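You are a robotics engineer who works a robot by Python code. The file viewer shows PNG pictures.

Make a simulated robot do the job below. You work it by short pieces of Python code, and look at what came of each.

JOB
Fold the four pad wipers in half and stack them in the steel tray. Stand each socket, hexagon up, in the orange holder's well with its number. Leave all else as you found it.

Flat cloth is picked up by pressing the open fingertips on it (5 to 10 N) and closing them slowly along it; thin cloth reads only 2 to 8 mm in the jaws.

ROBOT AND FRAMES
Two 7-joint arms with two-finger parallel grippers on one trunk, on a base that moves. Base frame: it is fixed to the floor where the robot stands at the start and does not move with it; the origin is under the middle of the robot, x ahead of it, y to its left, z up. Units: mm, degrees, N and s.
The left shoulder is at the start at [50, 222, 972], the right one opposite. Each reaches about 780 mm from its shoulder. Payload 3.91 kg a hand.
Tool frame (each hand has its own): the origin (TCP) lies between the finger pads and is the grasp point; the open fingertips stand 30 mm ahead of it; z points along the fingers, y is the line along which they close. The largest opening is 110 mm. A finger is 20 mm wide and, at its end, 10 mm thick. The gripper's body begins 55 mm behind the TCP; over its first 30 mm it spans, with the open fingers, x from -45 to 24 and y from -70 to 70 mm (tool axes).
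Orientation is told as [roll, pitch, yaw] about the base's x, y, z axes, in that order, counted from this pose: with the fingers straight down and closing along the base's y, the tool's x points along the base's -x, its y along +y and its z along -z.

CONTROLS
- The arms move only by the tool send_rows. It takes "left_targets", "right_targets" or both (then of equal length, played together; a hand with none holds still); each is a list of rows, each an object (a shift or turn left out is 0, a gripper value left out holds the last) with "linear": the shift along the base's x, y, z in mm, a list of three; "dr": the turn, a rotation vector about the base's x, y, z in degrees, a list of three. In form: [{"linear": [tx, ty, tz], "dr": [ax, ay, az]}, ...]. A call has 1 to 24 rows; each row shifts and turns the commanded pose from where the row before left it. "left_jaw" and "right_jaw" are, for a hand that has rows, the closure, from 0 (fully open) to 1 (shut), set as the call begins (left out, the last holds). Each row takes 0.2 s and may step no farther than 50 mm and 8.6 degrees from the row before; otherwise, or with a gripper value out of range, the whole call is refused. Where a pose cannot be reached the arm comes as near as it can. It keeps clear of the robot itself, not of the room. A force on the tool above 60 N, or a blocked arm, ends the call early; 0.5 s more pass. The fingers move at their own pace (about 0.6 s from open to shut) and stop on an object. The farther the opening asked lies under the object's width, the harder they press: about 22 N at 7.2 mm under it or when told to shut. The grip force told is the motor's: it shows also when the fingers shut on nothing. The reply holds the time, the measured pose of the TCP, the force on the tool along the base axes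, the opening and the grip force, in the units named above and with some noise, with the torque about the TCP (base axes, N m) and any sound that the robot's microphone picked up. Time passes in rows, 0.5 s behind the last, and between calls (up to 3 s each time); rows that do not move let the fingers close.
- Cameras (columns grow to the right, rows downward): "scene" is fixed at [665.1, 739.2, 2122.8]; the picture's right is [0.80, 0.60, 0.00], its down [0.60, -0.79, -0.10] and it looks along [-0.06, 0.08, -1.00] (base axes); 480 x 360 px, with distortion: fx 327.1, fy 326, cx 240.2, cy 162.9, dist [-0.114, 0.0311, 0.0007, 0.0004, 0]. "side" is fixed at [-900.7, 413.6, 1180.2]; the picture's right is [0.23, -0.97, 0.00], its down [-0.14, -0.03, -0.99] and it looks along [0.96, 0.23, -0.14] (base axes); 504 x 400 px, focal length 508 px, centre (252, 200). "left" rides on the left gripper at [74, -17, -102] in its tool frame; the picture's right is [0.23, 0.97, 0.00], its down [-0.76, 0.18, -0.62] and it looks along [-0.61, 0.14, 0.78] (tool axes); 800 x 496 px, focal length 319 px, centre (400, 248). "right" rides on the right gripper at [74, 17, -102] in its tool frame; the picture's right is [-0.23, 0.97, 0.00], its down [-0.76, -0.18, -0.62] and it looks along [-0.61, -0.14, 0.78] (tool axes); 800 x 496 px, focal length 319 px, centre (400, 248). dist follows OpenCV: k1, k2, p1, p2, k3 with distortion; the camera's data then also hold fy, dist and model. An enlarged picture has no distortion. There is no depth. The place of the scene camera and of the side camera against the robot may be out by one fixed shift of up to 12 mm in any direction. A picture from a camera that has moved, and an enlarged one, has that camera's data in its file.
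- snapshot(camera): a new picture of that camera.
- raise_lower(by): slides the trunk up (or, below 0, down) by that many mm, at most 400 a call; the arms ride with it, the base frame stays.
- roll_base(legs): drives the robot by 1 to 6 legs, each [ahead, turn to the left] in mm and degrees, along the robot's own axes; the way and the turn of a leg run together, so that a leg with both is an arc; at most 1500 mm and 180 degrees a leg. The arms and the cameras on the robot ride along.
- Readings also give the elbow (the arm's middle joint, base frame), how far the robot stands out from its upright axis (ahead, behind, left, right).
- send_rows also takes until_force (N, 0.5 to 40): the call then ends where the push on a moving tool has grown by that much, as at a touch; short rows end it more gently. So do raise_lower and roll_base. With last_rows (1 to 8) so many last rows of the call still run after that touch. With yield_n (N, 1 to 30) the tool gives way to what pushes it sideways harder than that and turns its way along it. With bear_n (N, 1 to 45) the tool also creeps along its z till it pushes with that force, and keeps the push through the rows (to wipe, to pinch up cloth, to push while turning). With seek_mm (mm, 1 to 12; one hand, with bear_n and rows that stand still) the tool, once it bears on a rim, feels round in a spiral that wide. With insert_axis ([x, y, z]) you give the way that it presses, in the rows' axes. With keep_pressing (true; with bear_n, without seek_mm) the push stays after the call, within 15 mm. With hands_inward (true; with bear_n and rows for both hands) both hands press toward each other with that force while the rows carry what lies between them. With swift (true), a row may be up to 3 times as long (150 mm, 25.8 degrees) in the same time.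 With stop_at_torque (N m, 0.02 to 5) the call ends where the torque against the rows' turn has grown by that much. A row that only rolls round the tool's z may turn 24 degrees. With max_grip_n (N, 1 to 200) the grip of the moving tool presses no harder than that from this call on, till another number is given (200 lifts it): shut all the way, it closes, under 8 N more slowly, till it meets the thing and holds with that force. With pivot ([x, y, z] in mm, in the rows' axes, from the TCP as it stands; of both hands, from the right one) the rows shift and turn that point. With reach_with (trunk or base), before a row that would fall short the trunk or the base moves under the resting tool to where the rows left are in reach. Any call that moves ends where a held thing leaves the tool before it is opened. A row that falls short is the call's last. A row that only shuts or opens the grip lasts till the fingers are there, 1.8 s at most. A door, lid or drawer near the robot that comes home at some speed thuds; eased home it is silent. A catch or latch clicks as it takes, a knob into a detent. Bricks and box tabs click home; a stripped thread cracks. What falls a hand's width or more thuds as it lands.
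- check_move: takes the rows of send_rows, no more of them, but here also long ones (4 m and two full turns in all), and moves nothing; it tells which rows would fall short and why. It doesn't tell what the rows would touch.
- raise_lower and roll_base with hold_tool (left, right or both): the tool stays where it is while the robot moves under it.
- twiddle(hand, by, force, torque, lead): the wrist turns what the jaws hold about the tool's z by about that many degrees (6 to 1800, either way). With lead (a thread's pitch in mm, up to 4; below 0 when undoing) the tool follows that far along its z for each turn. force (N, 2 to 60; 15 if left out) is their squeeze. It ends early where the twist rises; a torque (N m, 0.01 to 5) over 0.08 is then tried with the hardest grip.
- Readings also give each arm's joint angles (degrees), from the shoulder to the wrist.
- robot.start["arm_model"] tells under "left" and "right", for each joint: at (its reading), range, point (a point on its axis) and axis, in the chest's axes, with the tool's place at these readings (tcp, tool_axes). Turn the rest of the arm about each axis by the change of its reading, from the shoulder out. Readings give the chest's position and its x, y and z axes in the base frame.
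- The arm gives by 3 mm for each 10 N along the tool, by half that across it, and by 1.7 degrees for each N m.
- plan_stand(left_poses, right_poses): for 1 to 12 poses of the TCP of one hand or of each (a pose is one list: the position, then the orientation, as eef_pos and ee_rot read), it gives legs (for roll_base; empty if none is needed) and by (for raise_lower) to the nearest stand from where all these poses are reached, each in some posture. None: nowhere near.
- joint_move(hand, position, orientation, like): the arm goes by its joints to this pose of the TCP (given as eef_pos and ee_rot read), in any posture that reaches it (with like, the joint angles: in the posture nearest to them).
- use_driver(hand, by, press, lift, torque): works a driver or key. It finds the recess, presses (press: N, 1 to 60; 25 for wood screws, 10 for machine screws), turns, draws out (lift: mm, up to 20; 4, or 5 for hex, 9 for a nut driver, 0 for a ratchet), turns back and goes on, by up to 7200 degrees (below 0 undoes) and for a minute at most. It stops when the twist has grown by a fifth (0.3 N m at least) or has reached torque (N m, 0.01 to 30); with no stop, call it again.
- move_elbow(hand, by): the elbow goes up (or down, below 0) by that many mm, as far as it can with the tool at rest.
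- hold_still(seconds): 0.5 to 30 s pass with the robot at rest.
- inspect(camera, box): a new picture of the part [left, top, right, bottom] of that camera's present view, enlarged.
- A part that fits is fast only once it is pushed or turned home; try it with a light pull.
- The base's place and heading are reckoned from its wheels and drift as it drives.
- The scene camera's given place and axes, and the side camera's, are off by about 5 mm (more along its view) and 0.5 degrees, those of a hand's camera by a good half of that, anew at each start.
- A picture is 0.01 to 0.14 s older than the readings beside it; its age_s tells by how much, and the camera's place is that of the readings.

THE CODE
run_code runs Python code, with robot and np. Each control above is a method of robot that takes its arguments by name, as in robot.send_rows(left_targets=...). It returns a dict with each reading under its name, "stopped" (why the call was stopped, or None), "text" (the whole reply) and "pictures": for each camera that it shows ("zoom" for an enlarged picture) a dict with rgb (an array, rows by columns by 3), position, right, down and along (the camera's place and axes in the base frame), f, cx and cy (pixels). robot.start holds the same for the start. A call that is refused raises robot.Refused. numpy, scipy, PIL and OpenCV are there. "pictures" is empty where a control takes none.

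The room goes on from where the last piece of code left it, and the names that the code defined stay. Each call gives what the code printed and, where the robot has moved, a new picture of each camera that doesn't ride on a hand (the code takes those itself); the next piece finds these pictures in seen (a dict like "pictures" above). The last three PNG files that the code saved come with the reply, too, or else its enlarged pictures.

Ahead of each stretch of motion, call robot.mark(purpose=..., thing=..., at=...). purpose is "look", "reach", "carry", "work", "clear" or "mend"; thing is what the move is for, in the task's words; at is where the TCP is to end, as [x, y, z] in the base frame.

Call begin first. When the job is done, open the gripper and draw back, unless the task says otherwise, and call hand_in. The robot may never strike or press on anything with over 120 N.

Request:
begin()

```text
The code runs in /workdir/runs/start0.
clock: 0.0
left_eef_pos: [192.0, 649.4, 930.8]
left_ee_rot: [0.0, 0.0, 0.0]
left_contact_force: [0.0, 0.0, 0.0]
left_torque: [0.0, 0.0, 0.0]
left_grip_width: 110.0
left_grip_force: 0.1
left_joint angles: [35.0, 126.6, -47.9, 80.1, 119.9, -89.0, -35.0]
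left_elbow: [-34.0, 470.0, 1116.1]
right_eef_pos: [398.5, 64.9, 962.3]
right_ee_rot: [0.0, 0.0, 0.0]
right_contact_force: [0.0, 0.0, 0.0]
right_torque: [0.0, 0.0, 0.0]
right_grip_width: 110.0
right_grip_force: 0.1
right_joint angles: [116.8, 1.1, -89.3, 76.1, 115.8, -97.3, 76.8]
right_elbow: [315.9, -208.0, 1107.0]
trunk travel left (down, up): [-214.0, 268.0]
robot x, y, heading: [0.4, -2.4, -0.0]
stands out: [440.0, 290.0, 720.0, 290.0]
chest position: [-0.0, 0.0, 972.4]
chest axes: [[1.0, 0.0, 0.0], [0.0, 1.0, 0.0], [0.0, 0.0, 1.0]]
at 0 s; pictures: scene, side
```

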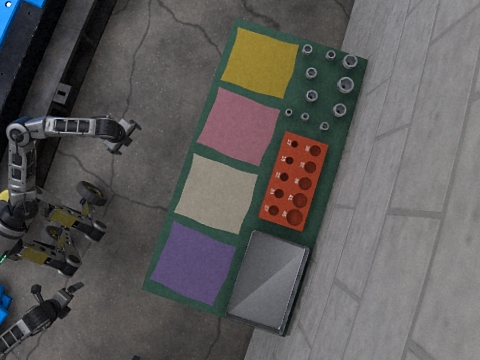

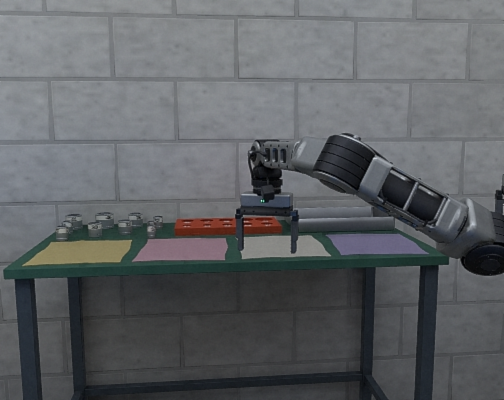

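```python
import numpy as np, cv2
from PIL import Image
print(robot.start.keys())
for k,v in robot.start['pictures'].items():
    print(k,{a:b for a,b in v.items() if a!='rgb'})
print(robot.start['arm_model'])
def save(p,name):
    Image.fromarray(np.asarray(p['rgb']).astype(np.uint8)).save(name)
r=robot.inspect(camera='scene',box=[270,30,380,140]); zs=r['pictures']['zoom']; save(zs,'a.png'); print({a:b for a,b in zs.items() if a!='rgb'}, zs['rgb'].shape)
r=robot.inspect(camera='scene',box=[240,120,350,240]); zh=r['pictures']['zoom']; save(zh,'b.png')
r=robot.inspect(camera='scene',box=[120,0,390,360]); za=r['pictures']['zoom']; save(za,'c.png')
```

```text
dict_keys(['stopped', 'text', 'clock', 'left_eef_pos', 'left_ee_rot', 'left_contact_force', 'left_torque', 'left_grip_width', 'left_grip_force', 'left_joint angles', 'left_elbow', 'right_eef_pos', 'right_ee_rot', 'right_contact_force', 'right_torque', 'right_grip_width', 'right_grip_force', 'right_joint angles', 'right_elbow', 'trunk travel left (down, up)', 'robot x, y, heading', 'stands out', 'chest position', 'chest axes', 'pictures', 'arm_model'])
scene {'position': array([ 665.1,  739.2, 2122.8]), 'right': array([0.7974, 0.6034, 0.    ]), 'down': array([ 0.6005, -0.7935, -0.0985]), 'along': array([-0.0594,  0.0786, -0.9951]), 'f': 327.1, 'cx': 240.2, 'cy': 162.9, 'fy': 326.0, 'dist': array([-0.114 ,  0.0311,  0.0007,  0.0004,  0.    ]), 'model': 'radial', 'age_s': 0.097}
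right {'position': array([ 324.3,   81.9, 1064.8]), 'right': array([ 0.2287,  0.9735, -0.0013]), 'down': array([ 0.7607, -0.1778,  0.6243]), 'along': array([ 0.6075, -0.1437, -0.7812]), 'f': 318.6, 'cx': 400.0, 'cy': 248.0, 'age_s': 0.025}
left {'position': array([ 118.6,  632.2, 1033.4]), 'right': array([-0.2272,  0.9738, -0.0015]), 'down': array([0.7611, 0.1786, 0.6235]), 'along': array([ 0.6075,  0.1405, -0.7818]), 'f': 318.6, 'cx': 400.0, 'cy': 248.0, 'age_s': 0.041}
side {'position': array([-900.7,  413.6, 1180.2]), 'right': array([ 0.2348, -0.972 ,  0.    ]), 'down': array([-0.1358, -0.0328, -0.9902]), 'along': array([ 0.9625,  0.2325, -0.1397]), 'f': 508.2, 'cx': 252.0, 'cy': 200.0, 'age_s': 0.085}
{'left': {'at': [35.04, 126.64, -47.88, 80.14, 119.92, -88.99, -34.97], 'range': [[-66.0, 170.0], [-23.0, 147.0], [-147.0, 147.0], [2.0, 144.0], [-164.0, 164.0], [-115.0, 115.0], [-172.0, 172.0]], 'point': [[50.0, 157.8, 0.0], [50.0, 222.2, 0.0], [19.4, 293.9, 43.6], [-34.1, 469.9, 143.4], [31.5, 537.0, 151.8], [191.9, 649.4, 148.4], [191.9, 649.4, 93.4]], 'axis': [[0.0, -1.0, 0.0], [0.8188, 0.0, 0.5741], [0.3426, -0.8024, -0.4886], [-0.2984, 0.4002, -0.8665], [-0.819, -0.5735, 0.0171], [0.5736, -0.8192, -0.0003], [-0.0002, -0.0005, 1.0]], 'slides': [False, False, False, False, False, False, False], 'tcp': [192.0, 649.4, -41.6], 'tool_axes': [[-1.0, -0.0005, -0.0002], [-0.0005, 1.0, 0.0005], [0.0002, 0.0005, -1.0]]}, 'right': {'at': [116.77, 1.13, -89.29, 76.08, 115.82, -97.3, 76.84], 'range': [[-66.0, 170.0], [-23.0, 147.0], [-147.0, 147.0], [2.0, 144.0], [-164.0, 164.0], [-115.0, 115.0], [-172.0, 172.0]], 'point': [[50.0, -157.8, 0.0], [50.0, -222.2, 0.0], [129.7, -224.0, 40.2], [315.9, -208.1, 134.4], [354.0, -124.3, 154.8], [398.4, 64.8, 179.8], [398.4, 64.8, 124.8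]], 'axis': [[0.0, -1.0, 0.0], [0.4504, 0.0, -0.8928], [0.8926, -0.0197, 0.4503], [-0.4506, -0.0123, 0.8926], [0.2264, 0.9656, 0.1277], [0.9736, -0.2283, 0.0004], [0.0005, 0.0004, -1.0]], 'slides': [False, False, False, False, False, False, False], 'tcp': [398.5, 64.9, -10.2], 'tool_axes': [[-1.0, 0.0008, -0.0005], [0.0008, 1.0, 0.0004], [0.0005, 0.0004, -1.0]]}}
{'position': array([ 665.1,  739.2, 2122.8]), 'right': array([0.7974, 0.6034, 0.    ]), 'down': array([ 0.6005, -0.7935, -0.0985]), 'along': array([-0.0594,  0.0786, -0.9951]), 'f': 1011.9, 'cx': -31.1, 'cy': 429.3, 'age_s': 0.097} (358, 480, 3)
at 0 s; pictures: a.png, b.png, c.png
```

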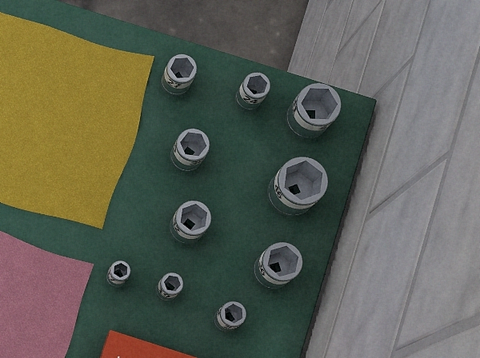

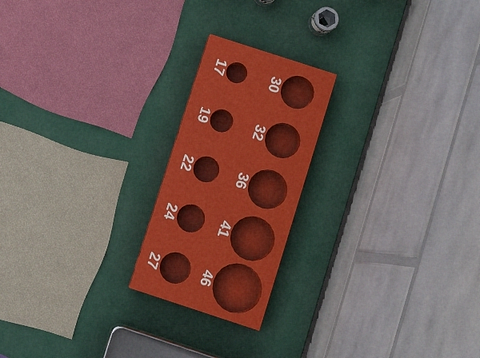

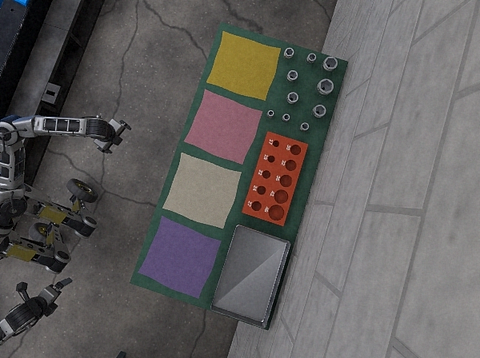

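```python
save(robot.start['pictures']['left'],'a.png'); save(robot.start['pictures']['right'],'b.png')
r=robot.inspect(camera='side',box=[40,190,180,280]); z=r['pictures']['zoom']; save(z,'c.png'); zside1=z
```

```text
at 0 s; pictures: a.png, b.png, c.png
```

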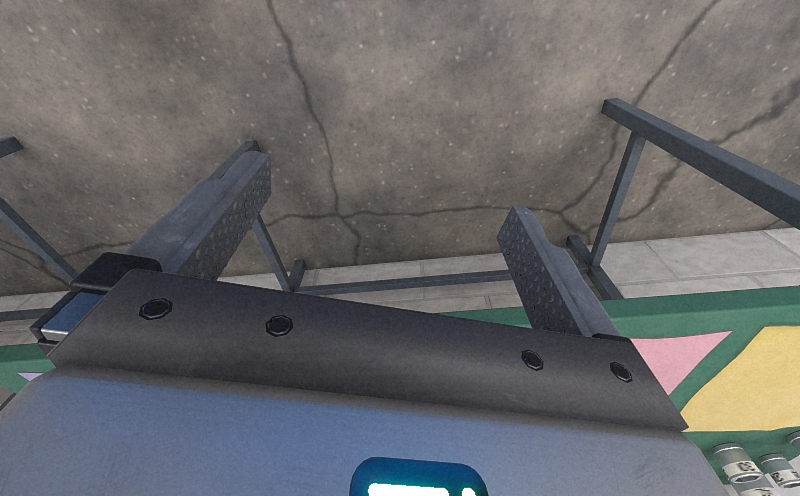

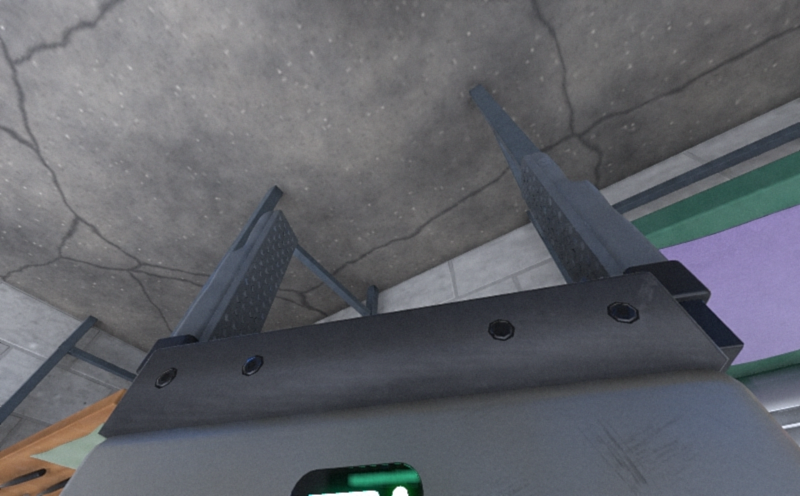

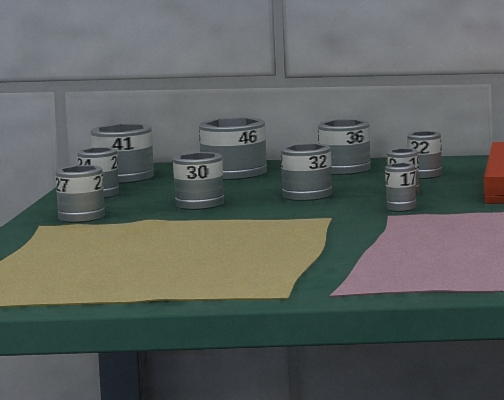

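```python
def ray(p,u,v):
    fy=p.get('fy',p['f'])
    x=(u-p['cx'])/p['f']; y=(v-p['cy'])/fy
    if 'dist' in p and p['dist'] is not None:
        K=np.array([[p['f'],0,p['cx']],[0,fy,p['cy']],[0,0,1]])
        x,y=cv2.undistortPoints(np.array([[[u,v]]],float),K,np.array(p['dist']))[0,0]
    d=np.array(p['right'])*x+np.array(p['down'])*y+np.array(p['along'])
    return np.array(p['position'],float),d/np.linalg.norm(d)
def onz(p,u,v,z):
    o,d=ray(p,u,v); return o+d*(z-o[2])/d[2]
def proj(p,X):
    X=np.atleast_2d(np.array(X,float))-np.array(p['position'])
    x=X@np.array(p['right']); y=X@np.array(p['down']); z=X@np.array(p['along'])
    x=x/z;y=y/z
    if 'dist' in p and p['dist'] is not None:
        k1,k2,p1,p2,k3=p['dist']; r2=x*x+y*y; m=1+k1*r2+k2*r2*r2+k3*r2**3
        x,y=x*m+2*p1*x*y+p2*(r2+2*x*x), y*m+p1*(r2+2*y*y)+2*p2*x*y
    return np.c_[x*p['f']+p['cx'],y*p.get('fy',p['f'])+p['cy']]
def tri(obs):
    A=np.zeros((3,3));b=np.zeros(3);R=[]
    for p,u,v in obs:
        o,d=ray(p,u,v);M=np.eye(3)-np.outer(d,d);A+=M;b+=M@o;R.append((o,M))
    X=np.linalg.solve(A,b)
    return X,[float(np.linalg.norm(M@(X-o))) for o,M in R]
def big(p,name,s=2):
    im=Image.fromarray(np.asarray(p['rgb']).astype(np.uint8)); im=im.resize((im.width*s,im.height*s),Image.BICUBIC); im.save(name)
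np.set_printoptions(precision=1,suppress=True)
zs2=robot.inspect(camera='side',box=[160,190,300,280])['pictures']['zoom']; big(zs2,'a.png')
zs3=robot.inspect(camera='side',box=[290,180,460,290])['pictures']['zoom']; big(zs3,'b.png')
zt=robot.inspect(camera='scene',box=[205,220,335,345])['pictures']['zoom']; big(zt,'c.png')
```

```text
at 0 s; pictures: a.png, b.png, c.png
```

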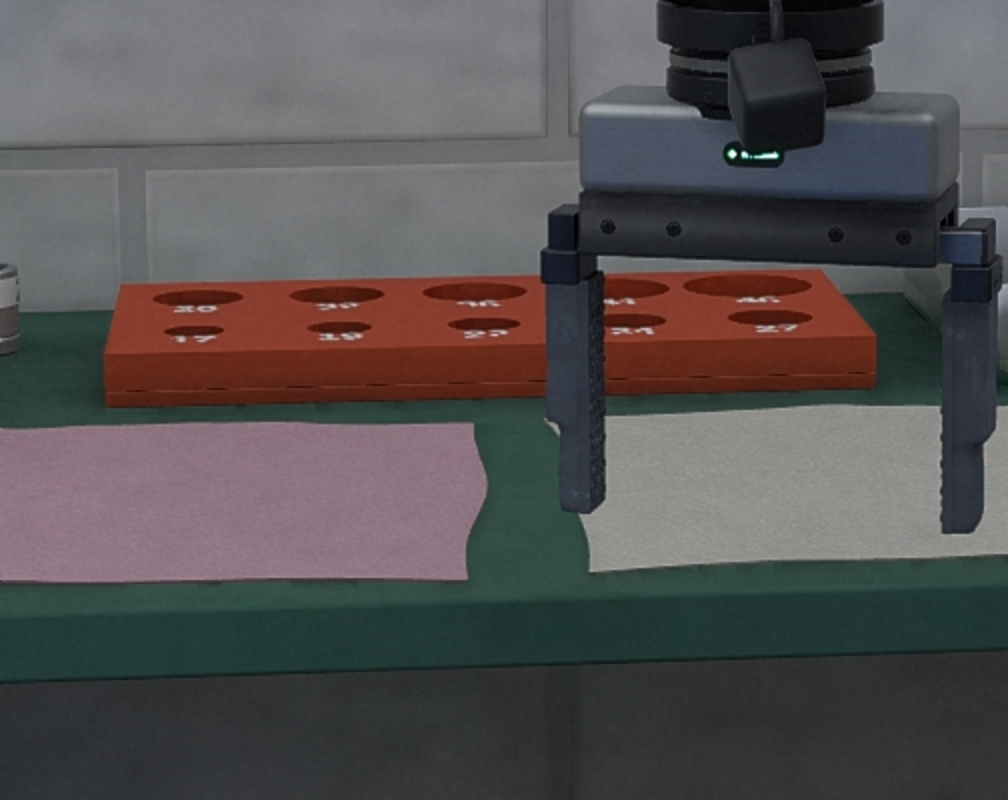

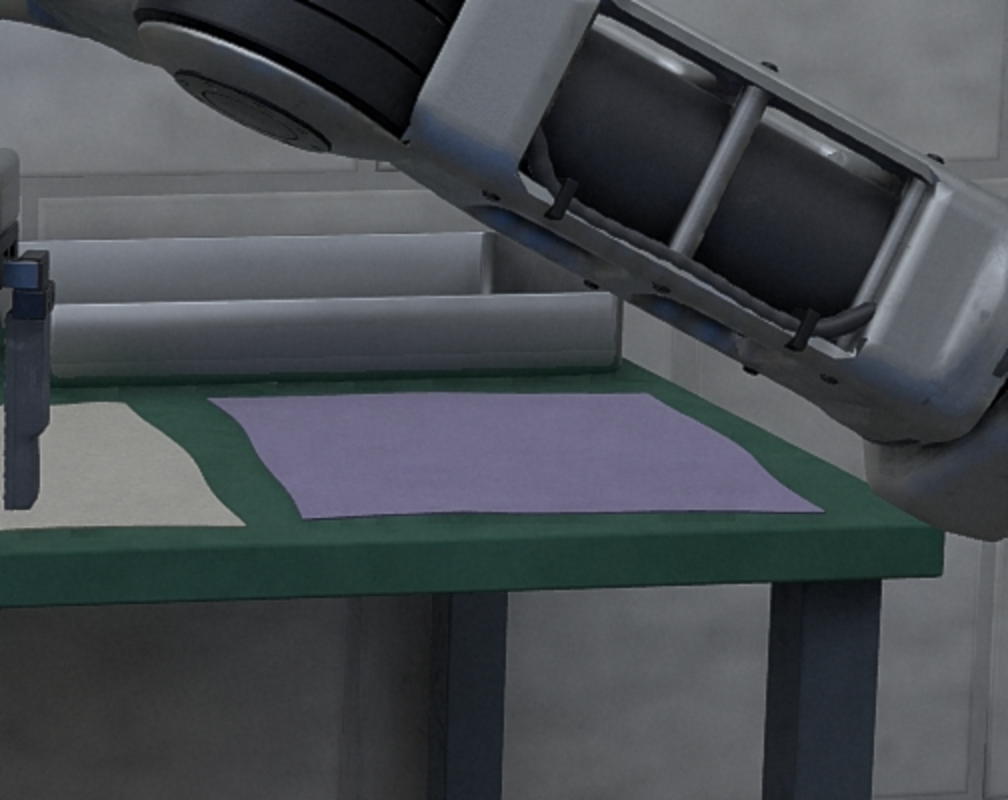

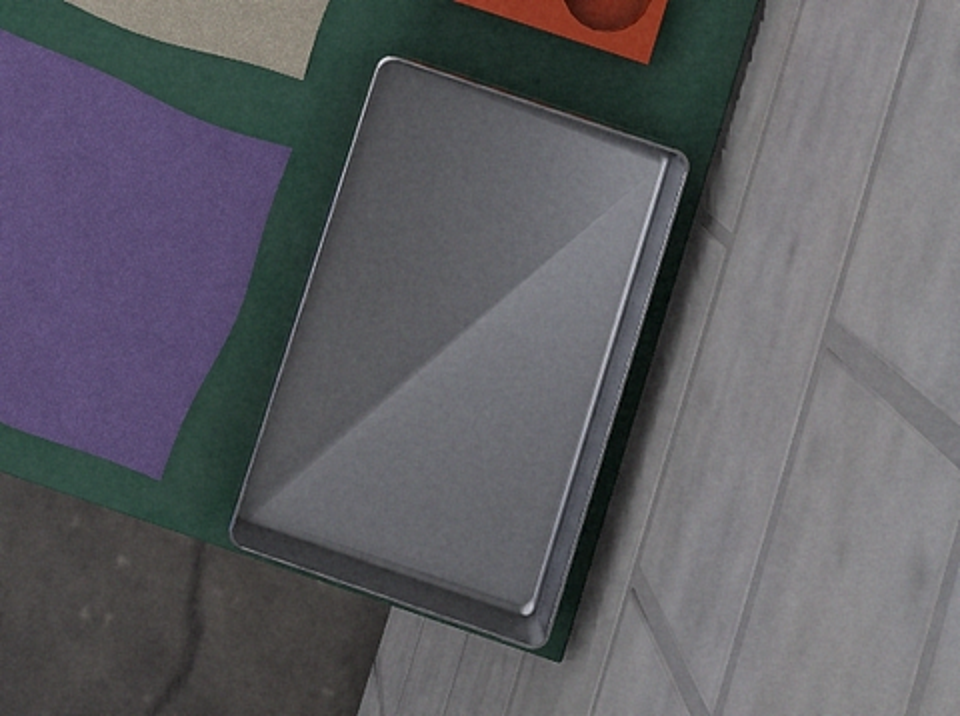

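```python
S=robot.start['pictures']
# holder top corners
for a,b in [((211,35),(105,353)),((336,73),(121,284)),((261,331),(823,270)),((129,288),(876,336))]:
    print('holder',tri([(zh,*a),(zs2,b[0]/2,b[1]/2)]))
print('purple far L',tri([(zt,292/2,149/2),(zs3,208/2,398/2)]))
print('purple far R',tri([(zt,161/2,479/2),(zs3,647/2,393/2)]))
print('yellow far L',tri([(zs,154,56),(zside1,39,226)]))
print('yellow far R',tri([(zs,102,229),(zside1,332,218)]))
print('pink far L',tri([(zs,93,264),(zside1,387,215)]))
print('pink far R',tri([(zh,132,138),(zs2,473/2,423/2)]))
print('tray nearR top',tri([(zt,232/2,542/2),(zs3,620/2,294/2)]))
print('tray farR top',tri([(zt,545/2,645/2),(zs3,490/2,232/2)]))
c1=robot.inspect(camera='scene',box=[185,10,315,175])['pictures']['zoom']; big(c1,'a.png')
c2=robot.inspect(camera='scene',box=[135,145,275,320])['pictures']['zoom']; big(c2,'b.png')
```

```text
holder (array([ 657.1, 1052.5,  849. ]), [2.837501385139733, 2.837501385139635])
holder (array([ 821.9, 1111.4,  850.3]), [2.385704854574012, 2.3857048545737576])
holder (array([942.7, 772.6, 851.4]), [0.3698653848925772, 0.3698653848925169])
holder (array([771.7, 713.2, 851.4]), [0.711394204487574, 0.711394204487659])
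purple far L (array([776.7, 567.7, 827.9]), [0.32173429468129944, 0.32173429468118725])
purple far R (array([841. , 328.1, 829. ]), [1.7587904512930344, 1.7587904512930277])
yellow far L (array([ 479.6, 1397.2,  821.7]), [4.3272546254628335, 4.327254625462944])
yellow far R (array([ 566.2, 1161.6,  823.4]), [2.8966576613563877, 2.8966576613563944])
pink far L (array([ 584.7, 1116.6,  824.5]), [3.2622429448973405, 3.262242944897401])
pink far R (array([656.1, 876.9, 825.6]), [0.9193980354069272, 0.9193980354071635])
tray nearR top (array([898.1, 341.2, 876. ]), [0.155495183062215, 0.15549518306221233])
tray farR top (array([1106.4,  416.4,  878.6]), [0.20570724293542178, 0.20570724293541193])
at 0 s; pictures: a.png, b.png
```

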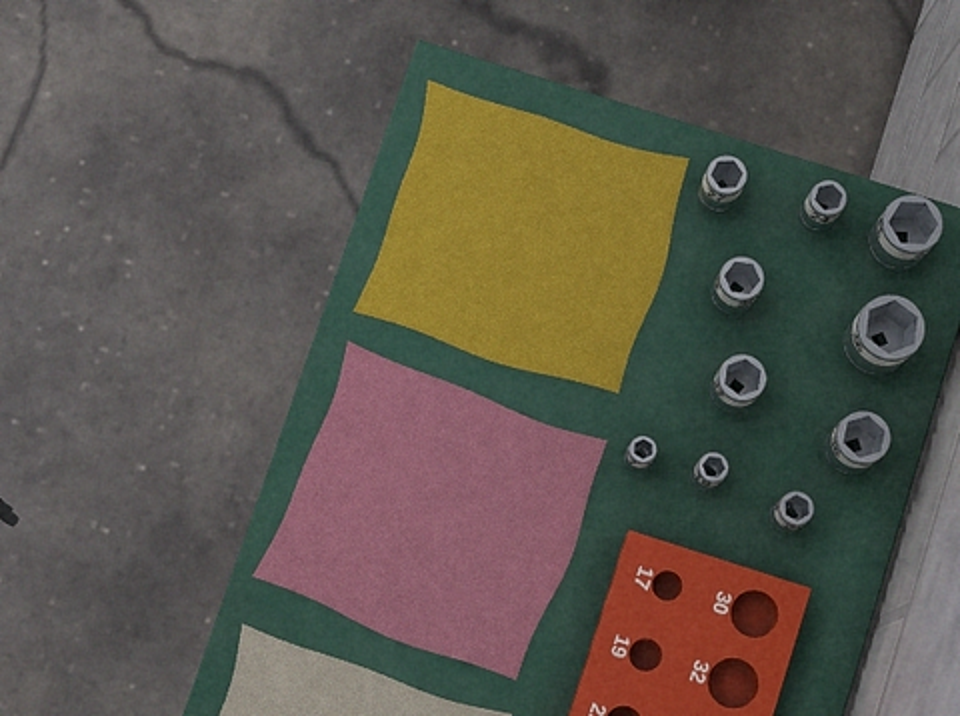

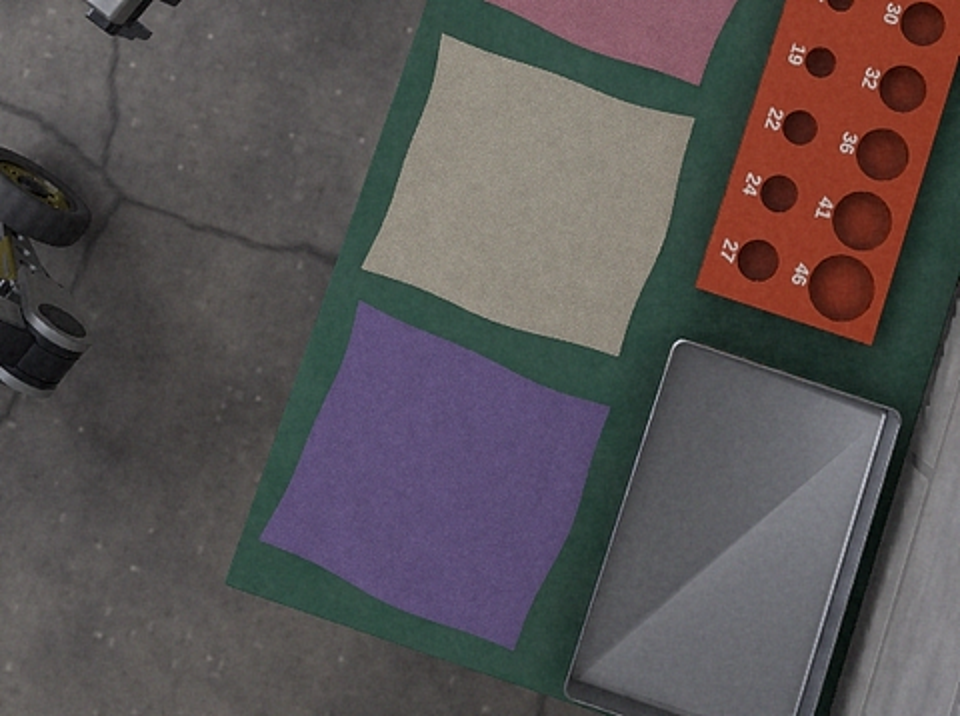

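```python
ZT=826.
T1=onz(c1,418/2,41/2,ZT);T2=onz(c2,226/2,584/2,ZT);T3=onz(zt,562/2,661/2,ZT);T4=onz(zs,376,99,ZT)
print(T1,T2,T3,T4)
e=T1-T2; th=np.degrees(np.arctan2(e[1],e[0]))-90; print(th,np.linalg.norm(e),np.linalg.norm(T3-T2), np.degrees(np.arctan2(*(T3-T2)[1::-1])), np.degrees(np.arctan2(*(T4-T1)[1::-1])))
TH=th
U=np.array([np.cos(np.radians(th)),np.sin(np.radians(th)),0]);V=np.array([-U[1],U[0],0])
def tb(X): 
    X=np.array(X,float); return np.array([X@U,X@V,X[2]])
def bt(a): return a[0]*U+a[1]*V+np.array([0,0,a[2]])
print('table',[tb(t) for t in (T1,T2,T3,T4)])
cl={'yellow':(c1,[(428,81),(689,158),(619,393),(355,311)]),'pink':(c1,[(349,342),(607,440),(517,679),(253,576)]),'beige':(c2,[(443,34),(695,119),(618,355),(362,267)]),'purple':(c2,[(360,302),(610,407),(514,650),(260,540)])}
CL={}
for k,(p,pts) in cl.items():
    CL[k]=np.array([tb(onz(p,u/2,v/2,ZT+2)) for u,v in pts]); print(k,CL[k].tolist().__class__, CL[k][:,:2].round(0).tolist())
print('tray',[tb(onz(zt,u/2,v/2,877)) for u,v in [(380,53),(693,153),(545,653),(226,543)]])
print('holder',[tb(onz(zh,u,v,850.5)) for u,v in [(211,35),(336,73),(261,331),(129,288)]])
wl={17:(236.5,72.5),19:(221.5,120.5),22:(206.5,169),24:(191,218),27:(175.5,267.5),30:(297,92.5),32:(282.5,140.5),36:(267.5,189.5),41:(252.5,238.5),46:(237,288)}
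for k,v in wl.items(): print(k,tb(onz(zh,*v,850.5)))
sk={27:((181,67.5),(79,168)),24:((255.5,85),(97,149)),41:((319,103),(121,127)),30:((193,143),(197,155)),46:((303,180),(232,122)),32:((193,216),(305,147)),36:((282,260),(343,122)),17:((120,269.5),(400,165)),19:((171,283),(402,151)),22:((232,313),(424,133))}
for k,(a,b) in sk.items():
    X,e=tri([(zs,*a),(zside1,*b)]); print(k,tb(X),e[0])
```

```text
[ 196.7 1326.7  826. ] [580.6 208.4 826. ] [1140.9  401.5  826. ] [ 753.2 1520.8  826. ]
18.944651156931002 1182.3541537866877 592.7116381939561 19.015362501407434 19.22796323218548
table [array([ 616.8, 1191. ,  826. ]), array([616.8,   8.6, 826. ]), array([1209.5,    9.3,  826. ]), array([1206.1, 1193.9,  826. ])]
yellow <class 'list'> [[640.0, 1153.0], [908.0, 1158.0], [914.0, 911.0], [645.0, 909.0]]
pink <class 'list'> [[650.0, 877.0], [916.0, 863.0], [905.0, 616.0], [636.0, 631.0]]
beige <class 'list'> [[642.0, 584.0], [911.0, 581.0], [910.0, 336.0], [642.0, 338.0]]
purple <class 'list'> [[651.0, 305.0], [919.0, 285.0], [902.0, 38.0], [634.0, 59.0]]
tray [array([954.9, 374. , 877. ]), array([1182.2,  376.7,  877. ]), array([1183.7,   29.3,  877. ]), array([956.6,  29.7, 877. ])]
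holder [array([963. , 778.9, 850.5]), array([1138.1,  781.8,  850.5]), array([1142.6,  424.2,  850.5]), array([961.4, 423.3, 850.5])]
17 [1010.9  740.8  850.5]
19 [1011.   672.6  850.5]
22 [1011.4  604.4  850.5]
24 [1011.3  536.1  850.5]
27 [1011.4  467.8  850.5]
30 [1096.   740.2  850.5]
32 [1096.3  672.3  850.5]
36 [1096.5  603.7  850.5]
41 [1096.6  535.7  850.5]
46 [1096.3  467.6  850.5]
27 [ 943.8 1139.1  866. ] 4.515780768088112
24 [1042.3 1148.   865.1] 5.406523722524174
41 [1125.7 1146.3  872.2] 5.090772956323302
30 [ 988.  1045.4  868.4] 3.9123570930953786
46 [1134.5 1040.5  874.5] 4.593557115064304
32 [1016.   952.2  869.6] 3.215873918476533
36 [1139.1  932.3  872.5] 3.867991555259137
17 [948.9 857.9 863.8] 2.461087329606479
19 [1015.5  862.   864.5] 3.2222422966890067
22 [1099.7  848.5  867. ] 3.4174986952435114
at 0 s; pictures: none, as the robot has not moved
```

```python
z=robot.inspect(camera='scene',box=[0,100,180,360])['pictures']['zoom']; big(z,'a.png'); zrob=z
z=robot.inspect(camera='side',box=[0,100,504,400])['pictures']['zoom']; big(z,'b.png'); zside0=z
print(proj(S['scene'],[[0,0,0],[0,0,300],[0,0,972],[290,0,100],[0,290,100],[192,649.4,930.8],[398.5,64.9,962.3]]))
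```

```text
[[ 91.8 223. ]
 [ 68.6 227.2]
 [-22.5 243.7]
 [119.9 253.2]
 [112.6 187.7]
 [125.1 137.5]
 [ 67.8 298.7]]
at 0 s; pictures: a.png, b.png
```

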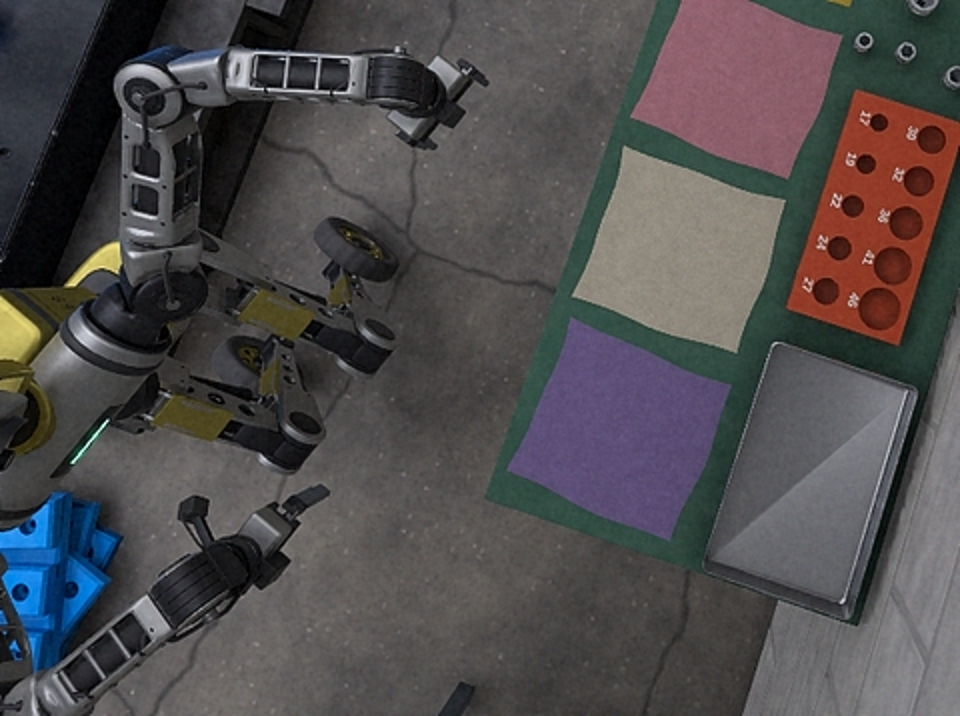

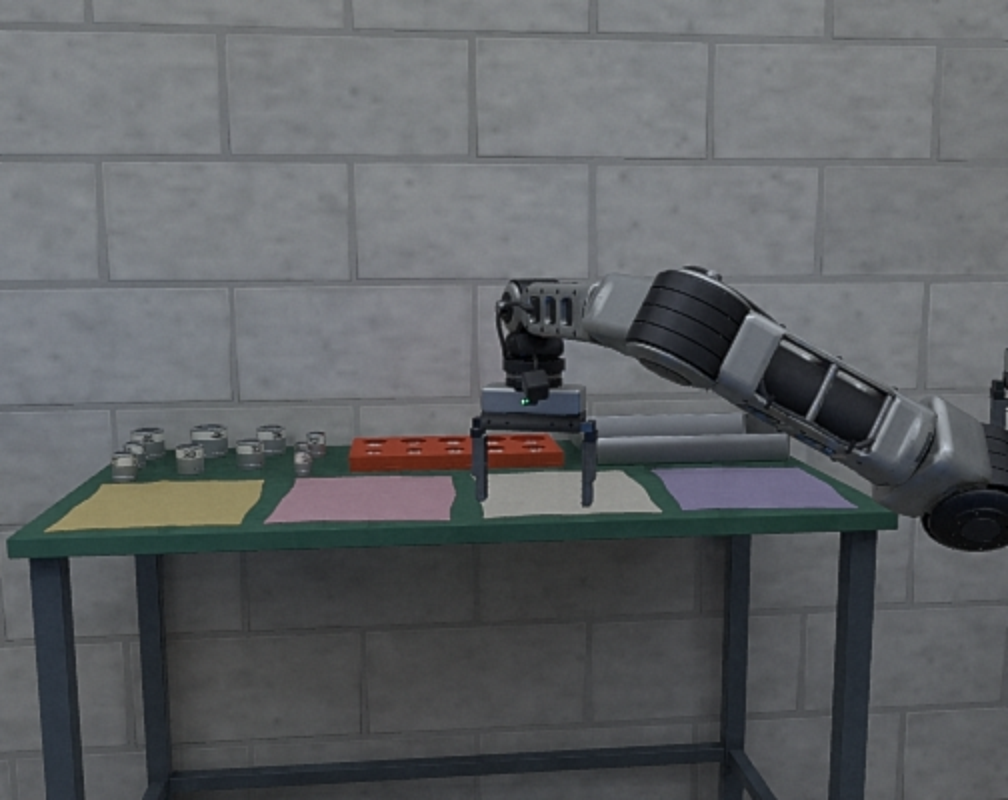

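```python
for nm,(u,v),zz in [('wheelL',(357,248),[100]),('wheelR',(245,362),[100]),('kneeL',(375,333),[300,400,500]),('kneeR',(305,425),[300,400,500]),('pallet1',(310,0),[0,100]),('pallet2',(220,230),[0,100]),('blue',(120,540),[0,50]),('led',(88,440),[900,972]),('yellow',(100,245),[700,800])]:
    for z_ in zz:
        X=onz(zrob,u/2,v/2,z_); print(nm,X,tb(X))
print(onz(zrob,465/2,690/2,0),tb(onz(zrob,465/2,690/2,0)))
# legs
for (u,v) in [(50,600),(858,600)]:
    o,d=ray(zside0,u/2,v/2); t=(660-o@U)/(d@U); print('leg',tb(o+t*d))
L=S['left'];R_=S['right']
print('foot',tb(onz(L,608,105,0)),tb(onz(R_,478,92,0)),tb(onz(R_,277,190,0)),tb(onz(L,255,145,0)))
z=robot.inspect(camera='scene',box=[0,170,130,300])['pictures']['zoom']; big(z,'a.png')
z=robot.inspect(camera='scene',box=[0,0,180,200])['pictures']['zoom']; big(z,'b.png')
```

```text
wheelL [-86.5 182.7 100. ] [-22.5 200.9 100. ]
wheelR [-126.6 -189.9  100. ] [-181.4 -138.5  100. ]
kneeL [136.7 119.7 300. ] [168.2  68.8 300. ]
kneeL [165.7 153.7 400. ] [206.6  91.5 400. ]
kneeL [194.7 187.6 500. ] [245.1 114.3 500. ]
kneeR [ 141.2 -121.6  300. ] [  94.  -160.8  300. ]
kneeR [169.9 -74.4 400. ] [ 136.6 -125.5  400. ]
kneeR [198.6 -27.1 500. ] [179.1 -90.2 500. ]
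pallet1 [-638.8  581.3    0. ] [-415.5  757.2    0. ]
pallet1 [-577.4  588.7  100. ] [-355.   744.3  100. ]
pallet2 [-433.1  -21.4    0. ] [-416.5  120.4    0. ]
pallet2 [-381.3   14.5  100. ] [-356.   137.5  100. ]
blue [-131.  -751.5    0. ] [-367.9 -668.3    0. ]
blue [-112.2 -716.4   50. ] [-338.7 -641.2   50. ]
led [ 78. -43. 900.] [ 59.8 -66.  900. ]
led [112.5   3.1 972. ] [107.4 -33.6 972. ]
yellow [-218.3   85.8  700. ] [-178.6  152.   700. ]
yellow [-156.2  131.7  800. ] [-105.   175.3  800. ]
[ 769.9 -509.7    0. ] [ 562.7 -732.     0. ]
leg [ 660.  1172.1  719.4]
leg [660.   33.8 682.4]
foot [ 645.3 1162.6    0. ] [660.7  48.    0. ] [ 573.8 -723.6    0. ] [656.7  42.2   0. ]
at 0 s; pictures: a.png, b.png
```

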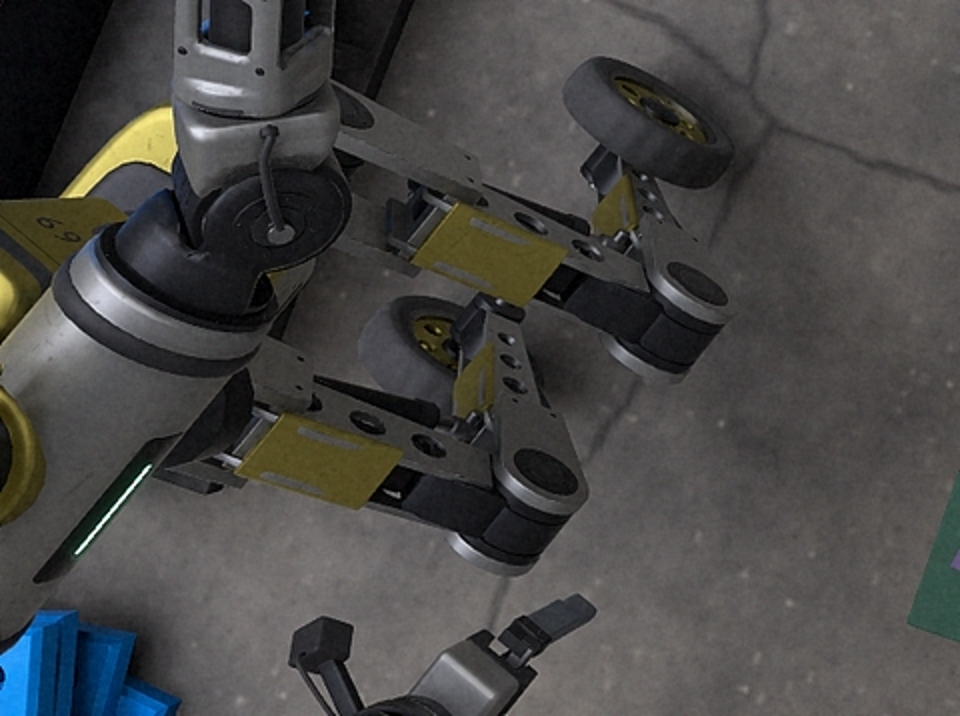

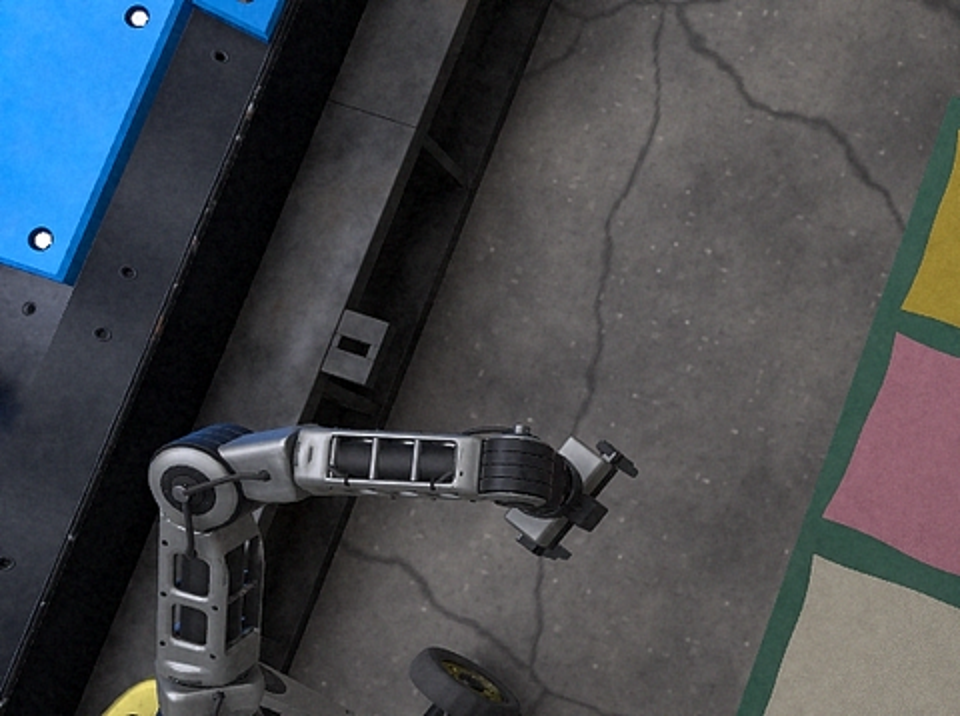

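```python
zr2=robot.inspect(camera='scene',box=[0,170,130,300])['pictures']['zoom']
def ony(p,u,v,y):
    o,d=ray(p,u,v); return o+d*(y-o[1])/d[1]
for y in (100,120,140,160,180):
    print(y,'kneeLout',ony(zr2,695/2,283/2,y),'kneeRout',ony(zr2,492/2,548/2,-y),'hipL',ony(zr2,335/2,105/2,y))
for y in (0,):
    print('led',ony(zr2,112/2,510/2,0),'belly',ony(zr2,215/2,430/2,0),ony(zr2,215/2,492/2,0))
z=robot.inspect(camera='scene',box=[0,180,70,270])['pictures']['zoom']
im=np.asarray(z['rgb']).astype(float); im=255*(im/255)**0.55
Image.fromarray(im.astype(np.uint8)).resize((960,720),Image.BICUBIC).save('a.png'); zr3=z
print(robot.plan_stand(left_poses=[[*bt([1130,302,965]),0,0,TH-90]],right_poses=[[*bt([1130,102,965]),0,0,TH+90]])['text'])
print(robot.plan_stand(left_poses=[[*bt([1130,1146,885]),0,0,TH],[*bt([1096,468,885]),0,0,TH]])['text'])
```

```text
100 kneeLout [111.9 100.  206.6] kneeRout [ 206.3 -100.   518. ] hipL [-216.9  100.   452.3]
120 kneeLout [129.2 120.  266.5] kneeRout [ 195.3 -120.   479.7] hipL [-189.3  120.   504.6]
140 kneeLout [146.5 140.  326.5] kneeRout [ 184.4 -140.   441.5] hipL [-161.7  140.   556.8]
160 kneeLout [163.8 160.  386.5] kneeRout [ 173.5 -160.   403.2] hipL [-134.1  160.   609.1]
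180 kneeLout [181.1 180.  446.4] kneeRout [ 162.5 -180.   365. ] hipL [-106.5  180.   661.4]
led [114.4   0.  969. ] belly [ 68.9   0.  825.4] [124.8   0.  883.7]
legs: [[900.0, 0.0], [0.0, 60.0]]
by: 200.0
legs: None
by: None
at 0 s; pictures: scene, side, a.png
```

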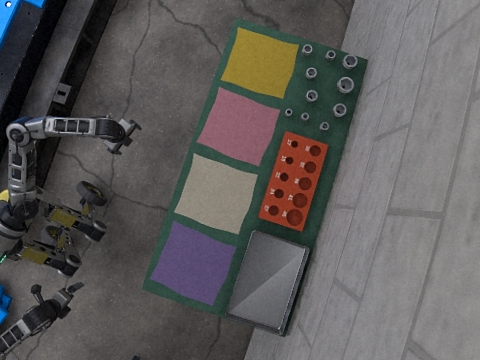

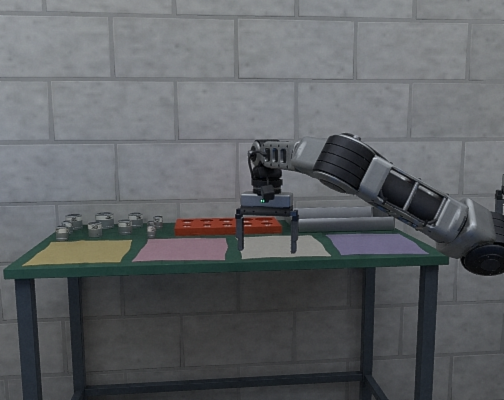

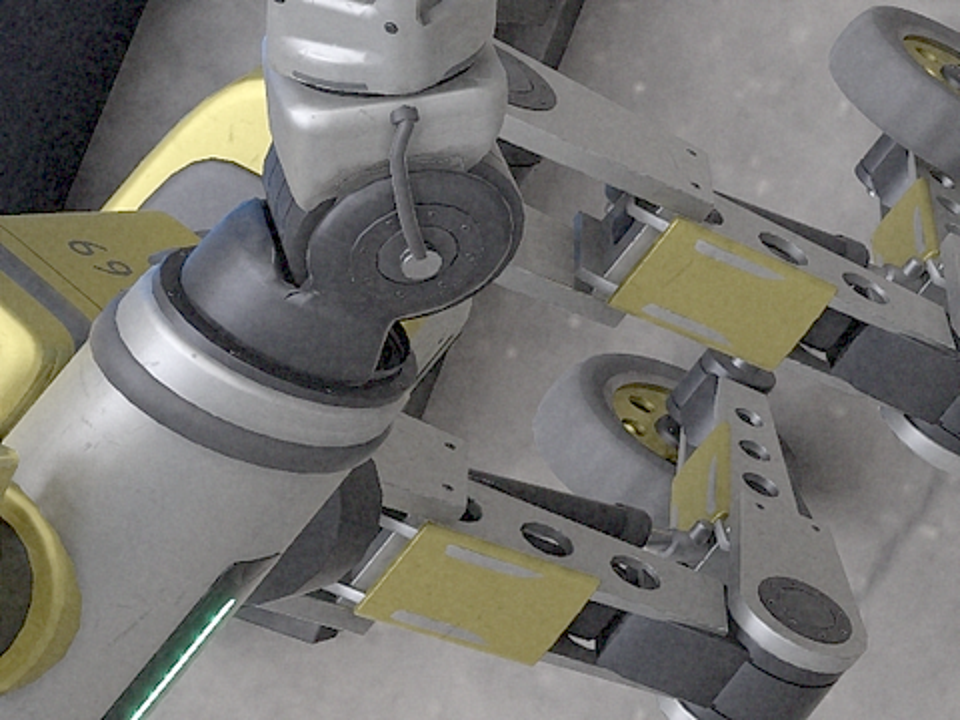

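```python
from scipy.spatial.transform import Rotation as Rot
from scipy.optimize import least_squares
AM=robot.start['arm_model']
R0=np.diag([-1.,1,-1])
def fk(side,q):
    m=AM[side]; R=np.eye(3); t=np.zeros(3); pts=[]
    for i in range(7):
        p=np.array(m['point'][i]); a=np.array(m['axis'][i]); a=a/np.linalg.norm(a)
        pts.append(R@p+t)
        Ri=Rot.from_rotvec(a*np.radians(q[i]-m['at'][i])).as_matrix()
        t=R@(p-Ri@p)+t; R=R@Ri
    return R@np.array(m['tcp'])+t, R@np.array(m['tool_axes']).T, pts
def ik(side,P,R,q0,w=0.02):
    lo,hi=np.array(AM[side]['range']).T
    q0=np.clip(q0,lo+1,hi-1)
    def f(q):
        p,r,_=fk(side,q)
        return np.r_[p-P,200*Rot.from_matrix(r@R.T).as_rotvec(),w*(q-q0)]
    s=least_squares(f,q0,bounds=(lo,hi),max_nfev=60)
    return s.x,np.linalg.norm(s.fun[:6])
def Rz(a): return Rot.from_euler('z',a,degrees=True).as_matrix()
def Ry(a): return Rot.from_euler('y',a,degrees=True).as_matrix()
def Rx(a): return Rot.from_euler('x',a,degrees=True).as_matrix()
def Rcloth(side,tilt=0,yaw=0): # in table frame; tilt>0: fingers point to +u
    return Rz(yaw)@Ry(-tilt)@Rz(-90 if side=='left' else 90)@R0
def tochest(stand,P,R):
    u,v,h,zc=stand
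    return Rz(-h)@(np.array(P,float)-[u,v,zc]),Rz(-h)@R
Q0={s:np.array(AM[s]['at']) for s in AM}
def test(stand,side,poses,q=None):
    q=Q0[side] if q is None else q
    for P,R in poses:
        q,e=ik(side,*tochest(stand,P,R),q)
        print(side,np.array(P),'err %.1f'%e,q.round(0),'elbow z %.0f'%(fk(side,q)[2][3][2]+stand[3]))
    return q
for st in [(480,330,-5,1050)]:
  for side,sg in (('left',1),('right',-1)):
    ps=[([776,172+sg*100,856],Rcloth(side)),([776,172+sg*100,1040],Rcloth(side)),([1140,202+sg*100,1030],Rcloth(side,20)),([1140,202+sg*100,970],Rcloth(side,20)),([1020,202+sg*100,865],Rcloth(side,30)),([776,460+sg*100,856],Rcloth(side)),([776,460+sg*100,1040],Rcloth(side))]
    test(st,side,ps)
```

```text
left [776 272 856] err 94.9 [-66. 147.  69. 131.  99. -55.   8.] elbow z 1149
left [ 776  272 1040] err 82.6 [-55. 147.  90. 121. 124. -75.   3.] elbow z 1200
left [1140  302 1030] err 130.5 [-66. 147.  78.  86.  91. -58. -32.] elbow z 1152
left [1140  302  970] err 130.7 [-66. 147.  70.  89.  91. -51. -30.] elbow z 1149
left [1020  302  865] err 93.7 [-66. 147.  60. 109.  71. -48.  -2.] elbow z 1146
left [776 560 856] err 0.0 [-56. 106.  53. 142.  92. -80. -20.] elbow z 1094
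left [ 776  560 1040] err 0.0 [ -34.  112.   71.  129.  126. -103.  -24.] elbow z 1153
right [776  72 856] err 0.0 [ 103.   66. -106.  134.   91.  -84.  -28.] elbow z 1076
right [ 776   72 1040] err 0.0 [ 124.   61.  -90.  121.  120. -106.  -30.] elbow z 1142
right [1140  102 1030] err 0.3 [ 107.    2. -103.   14.  104.  -84.  -83.] elbow z 1134
right [1140  102  970] err 0.0 [ 104.   11. -105.   33.  102.  -76.  -74.] elbow z 1117
right [1020  102  865] err 0.0 [ 100.   42. -107.   98.   70.  -61.  -32.] elbow z 1084
right [776 360 856] err 0.0 [ 102.    4. -100.  110.   98.  -77.    9.] elbow z 1106
right [ 776  360 1040] err 0.0 [117.   5. -81.  99. 119. -96.   3.] elbow z 1189
at 0 s; pictures: none, as the robot has not moved
```

```python
QS=np.array([103,50,-100,110,95,-80,-20.])
def runs(st,vcs,tray=True):
  print('STAND',st)
  for side,sg in (('left',1),('right',-1)):
    ps=[]
    for vc in vcs: ps+=[([776,vc+sg*100,856],Rcloth(side)),([776,vc+sg*100,1040],Rcloth(side))]
    if tray: ps+=[([1140,202+sg*100,1030],Rcloth(side,25)),([1140,202+sg*100,970],Rcloth(side,25)),([1020,202+sg*100,865],Rcloth(side,30))]
    test(st,side,ps,QS)
runs((480,330,-8,1050),[172,460])
runs((480,330,30,1050),[747],False)
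runs((400,850,15,1050),[1033],False)
```

```text
STAND (480, 330, -8, 1050)
left [776 272 856] err 0.0 [ 100.   12. -100.  116.   96.  -79.   20.] elbow z 1098
left [ 776  272 1040] err 0.0 [116.  13. -81. 104. 119. -97.  14.] elbow z 1184
left [776 560 856] err 2.2 [ 98.  82. -99. 144.  90. -88. -20.] elbow z 1055
left [ 776  560 1040] err 0.0 [ 122.   73.  -81.  131.  125. -112.  -16.] elbow z 1110
left [1140  302 1030] err 0.1 [ 109.   -2. -102.   31.   94.  -81.  -49.] elbow z 1144
left [1140  302  970] err 0.0 [ 105.    2. -104.   41.   92.  -75.  -42.] elbow z 1123
left [1020  302  865] err 0.0 [ 102.   17. -109.   91.   70.  -71.   -1.] elbow z 1104
right [776  72 856] err 0.0 [ 102.   61. -104.  131.   92.  -83.  -29.] elbow z 1078
right [ 776   72 1040] err 0.0 [ 122.   57.  -89.  119.  120. -105.  -32.] elbow z 1147
right [776 360 856] err 0.0 [101.   1. -99. 108.  98. -78.   7.] elbow z 1102
right [ 776  360 1040] err 0.0 [116.   2. -80.  97. 118. -97.   1.] elbow z 1186
right [1140  102 1030] err 0.1 [107.   4. -97.  24.  97. -79. -78.] elbow z 1133
right [1140  102  970] err 0.0 [102.  10. -99.  36.  94. -72. -71.] elbow z 1109
right [1020  102  865] err 0.0 [  96.   38. -103.   94.   70.  -62.  -34.] elbow z 1073
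STAND (480, 330, 30, 1050)
left [776 847 856] err 0.0 [  97.   49. -102.   81.   96.  -84.  -88.] elbow z 1073
left [ 776  847 1040] err 0.0 [ 115.   43.  -96.   69.  103. -106.  -93.] elbow z 1145
right [776 647 856] err 0.0 [ 97. -10. -99.  69. 100. -83.  18.] elbow z 1080
right [ 776  647 1040] err 0.0 [ 114.  -13.  -86.   56.  111. -101.   12.] elbow z 1167
STAND (400, 850, 15, 1050)
left [ 776 1133  856] err 0.0 [  99.   44. -102.  105.   95.  -82.  -45.] elbow z 1082
left [ 776 1133 1040] err 0.0 [ 117.   40.  -92.   94.  112. -103.  -49.] elbow z 1157
right [776 933 856] err 0.0 [  99.   18. -101.  104.   97.  -80.    9.] elbow z 1092
right [ 776  933 1040] err 0.0 [115.  17. -87.  93. 115. -99.   4.] elbow z 1176
at 0 s; pictures: none, as the robot has not moved
```

```python
ST=dict(robot.start)
def upd(r):
    for k,v in r.items():
        if k not in('pictures',): ST[k]=v
    return r
REG={'th':TH,'t':np.zeros(3)}   # base(odometry) = Rz(th)@table + t
def T2B(P): return Rz(REG['th'])@np.array(P,float)+REG['t']
def B2T(P): return Rz(-REG['th'])@(np.array(P,float)-REG['t'])
def poseB(s): return np.array(ST[s+'_eef_pos'],float), Rot.from_euler('xyz',ST[s+'_ee_rot'],degrees=True).as_matrix()@R0
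def poseT(s):
    P,R=poseB(s); return B2T(P),Rz(-REG['th'])@R
def eul(R): return Rot.from_matrix(R@R0.T).as_euler('xyz',degrees=True)
def standT():
    x,y,h=ST['robot x, y, heading']; p=B2T([x,y,0]); return (p[0],p[1],h-REG['th'],ST['chest position'][2])
def show(r=None):
    if r is not None and r.get('stopped'): print('STOPPED',r['stopped'])
    for s in('left','right'):
        P,R=poseT(s); print(s,P,eul(R),'F',np.array(ST[s+'_contact_force']),'w',ST[s+'_grip_width'],'g',ST[s+'_grip_force'],'q',np.round(ST[s+'_joint angles']))
    print('stand',np.array(standT()),'t',ST['clock'])
    if r is not None:
        for l in r['text'].split('\n'):
            if not any(l.startswith(k) for k in('left_','right_','clock','trunk','robot x','stands','chest')): print('  |',l)
def torows(seq,P0,R0_):
    rows=[];Pp,Rp=P0,R0_
    for P,R in seq:
        rows.append({'linear':[float(x) for x in Rz(REG['th'])@(P-Pp)],'dr':[float(x) for x in Rz(REG['th'])@Rot.from_matrix(R@Rp.T).as_rotvec(degrees=True)]}); Pp,Rp=P,R
    return rows
def ease(n,a=0.25,b=0.25):
    t=(np.arange(n)+.5)/n; v=np.minimum(1,np.minimum(t/a if a else 1,(1-t)/b if b else 1)); v=np.maximum(v,0.15); return np.cumsum(v)/v.sum()
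def line(P0,Ra,P1,Rb,n,**k):
    rv=Rot.from_matrix(Rb@Ra.T).as_rotvec()
    return [(np.array(P0)+(np.array(P1,float)-P0)*s,Rot.from_rotvec(rv*s).as_matrix()@Ra) for s in ease(n,**k)]
def simlegs(st,legs):
    u,v,h=st[:3]
    for s,d in legs:
        c=s*np.sinc(d/360.); a=np.radians(h+d/2); u+=c*np.cos(a); v+=c*np.sin(a); h+=d
    return np.array([u,v,h])
def solve2(st,goal,s1):
    f=lambda x: simlegs(st,[[s1,x[0]],[x[1],x[2]]])-np.array(goal)
    d=np.array(goal[:2])-st[:2]
    x=least_squares(f,[np.degrees(np.arctan2(d[1],d[0]))-st[2] if s1>=0 else -40,np.linalg.norm(d),0]).x
    return [[float(s1),float(x[0])],[float(x[1]),float(x[2])]]
A=(400,740,42)
print(solve2(np.array(standT()),A,220))
def relpose(stand,P,R,now):
    p,r=tochest((*stand[:3],0),P,R); return Rz(now[2])@p+[now[0],now[1],0],Rz(now[2])@r
kw={}
for s,sg in(('left',1),('right',-1)):
    print(test((*A,1052),s,[([776,1033+sg*85,970],Rcloth(s)),([776,1033+sg*85,855],Rcloth(s)),([776,1033+sg*85,1040],Rcloth(s))],QS))
    P,R=relpose(A,[776,1033+sg*85,890],Rcloth(s),standT())
    print(T2B(P),eul(Rz(TH)@R))
    kw[s+'_targets']=torows(line(*poseT(s),P,R,24,a=.15,b=.15),*poseT(s))
print(robot.check_move(**kw)['text'])
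```

```text
[[220.0, 113.10547505418587], [701.901173736485, -52.160823897254865]]
left [ 776 1118  970] err 0.0 [104.   7. -93.  58. 103. -96. -81.] elbow z 1124
left [ 776 1118  855] err 0.0 [ 94.   9. -98.  63.  97. -85. -78.] elbow z 1068
left [ 776 1118 1040] err 0.0 [ 110.    4.  -90.   49.  105. -104.  -85.] elbow z 1156
[ 110.4    3.6  -90.2   49.2  105.  -103.9  -84.6]
[532.8  26.9 890. ] [   0.    0. -132.]
right [776 948 970] err 0.0 [113.  31. -98. 101. 110. -90.  20.] elbow z 1153
right [776 948 855] err 0.0 [ 102.   31. -106.  105.   98.  -78.   24.] elbow z 1101
right [ 776  948 1040] err 0.0 [119.  29. -94.  94. 116. -98.  18.] elbow z 1180
[118.5  29.1 -93.7  94.2 115.7 -98.3  18.2]
[419.  -99.4 890. ] [ 0.  0. 48.]
left hand would fall short: row 19, 20, 21, 22, 23, 24 (row 19: joint 1, 2 at its end (1 is at the shoulder); short by 20.0 mm and 3.0 degrees; the last pose is in reach with the trunk moved by -50.0 mm; with reach_with the robot looks for a place from which the rows are in reach)
at 0 s; pictures: scene, side
```

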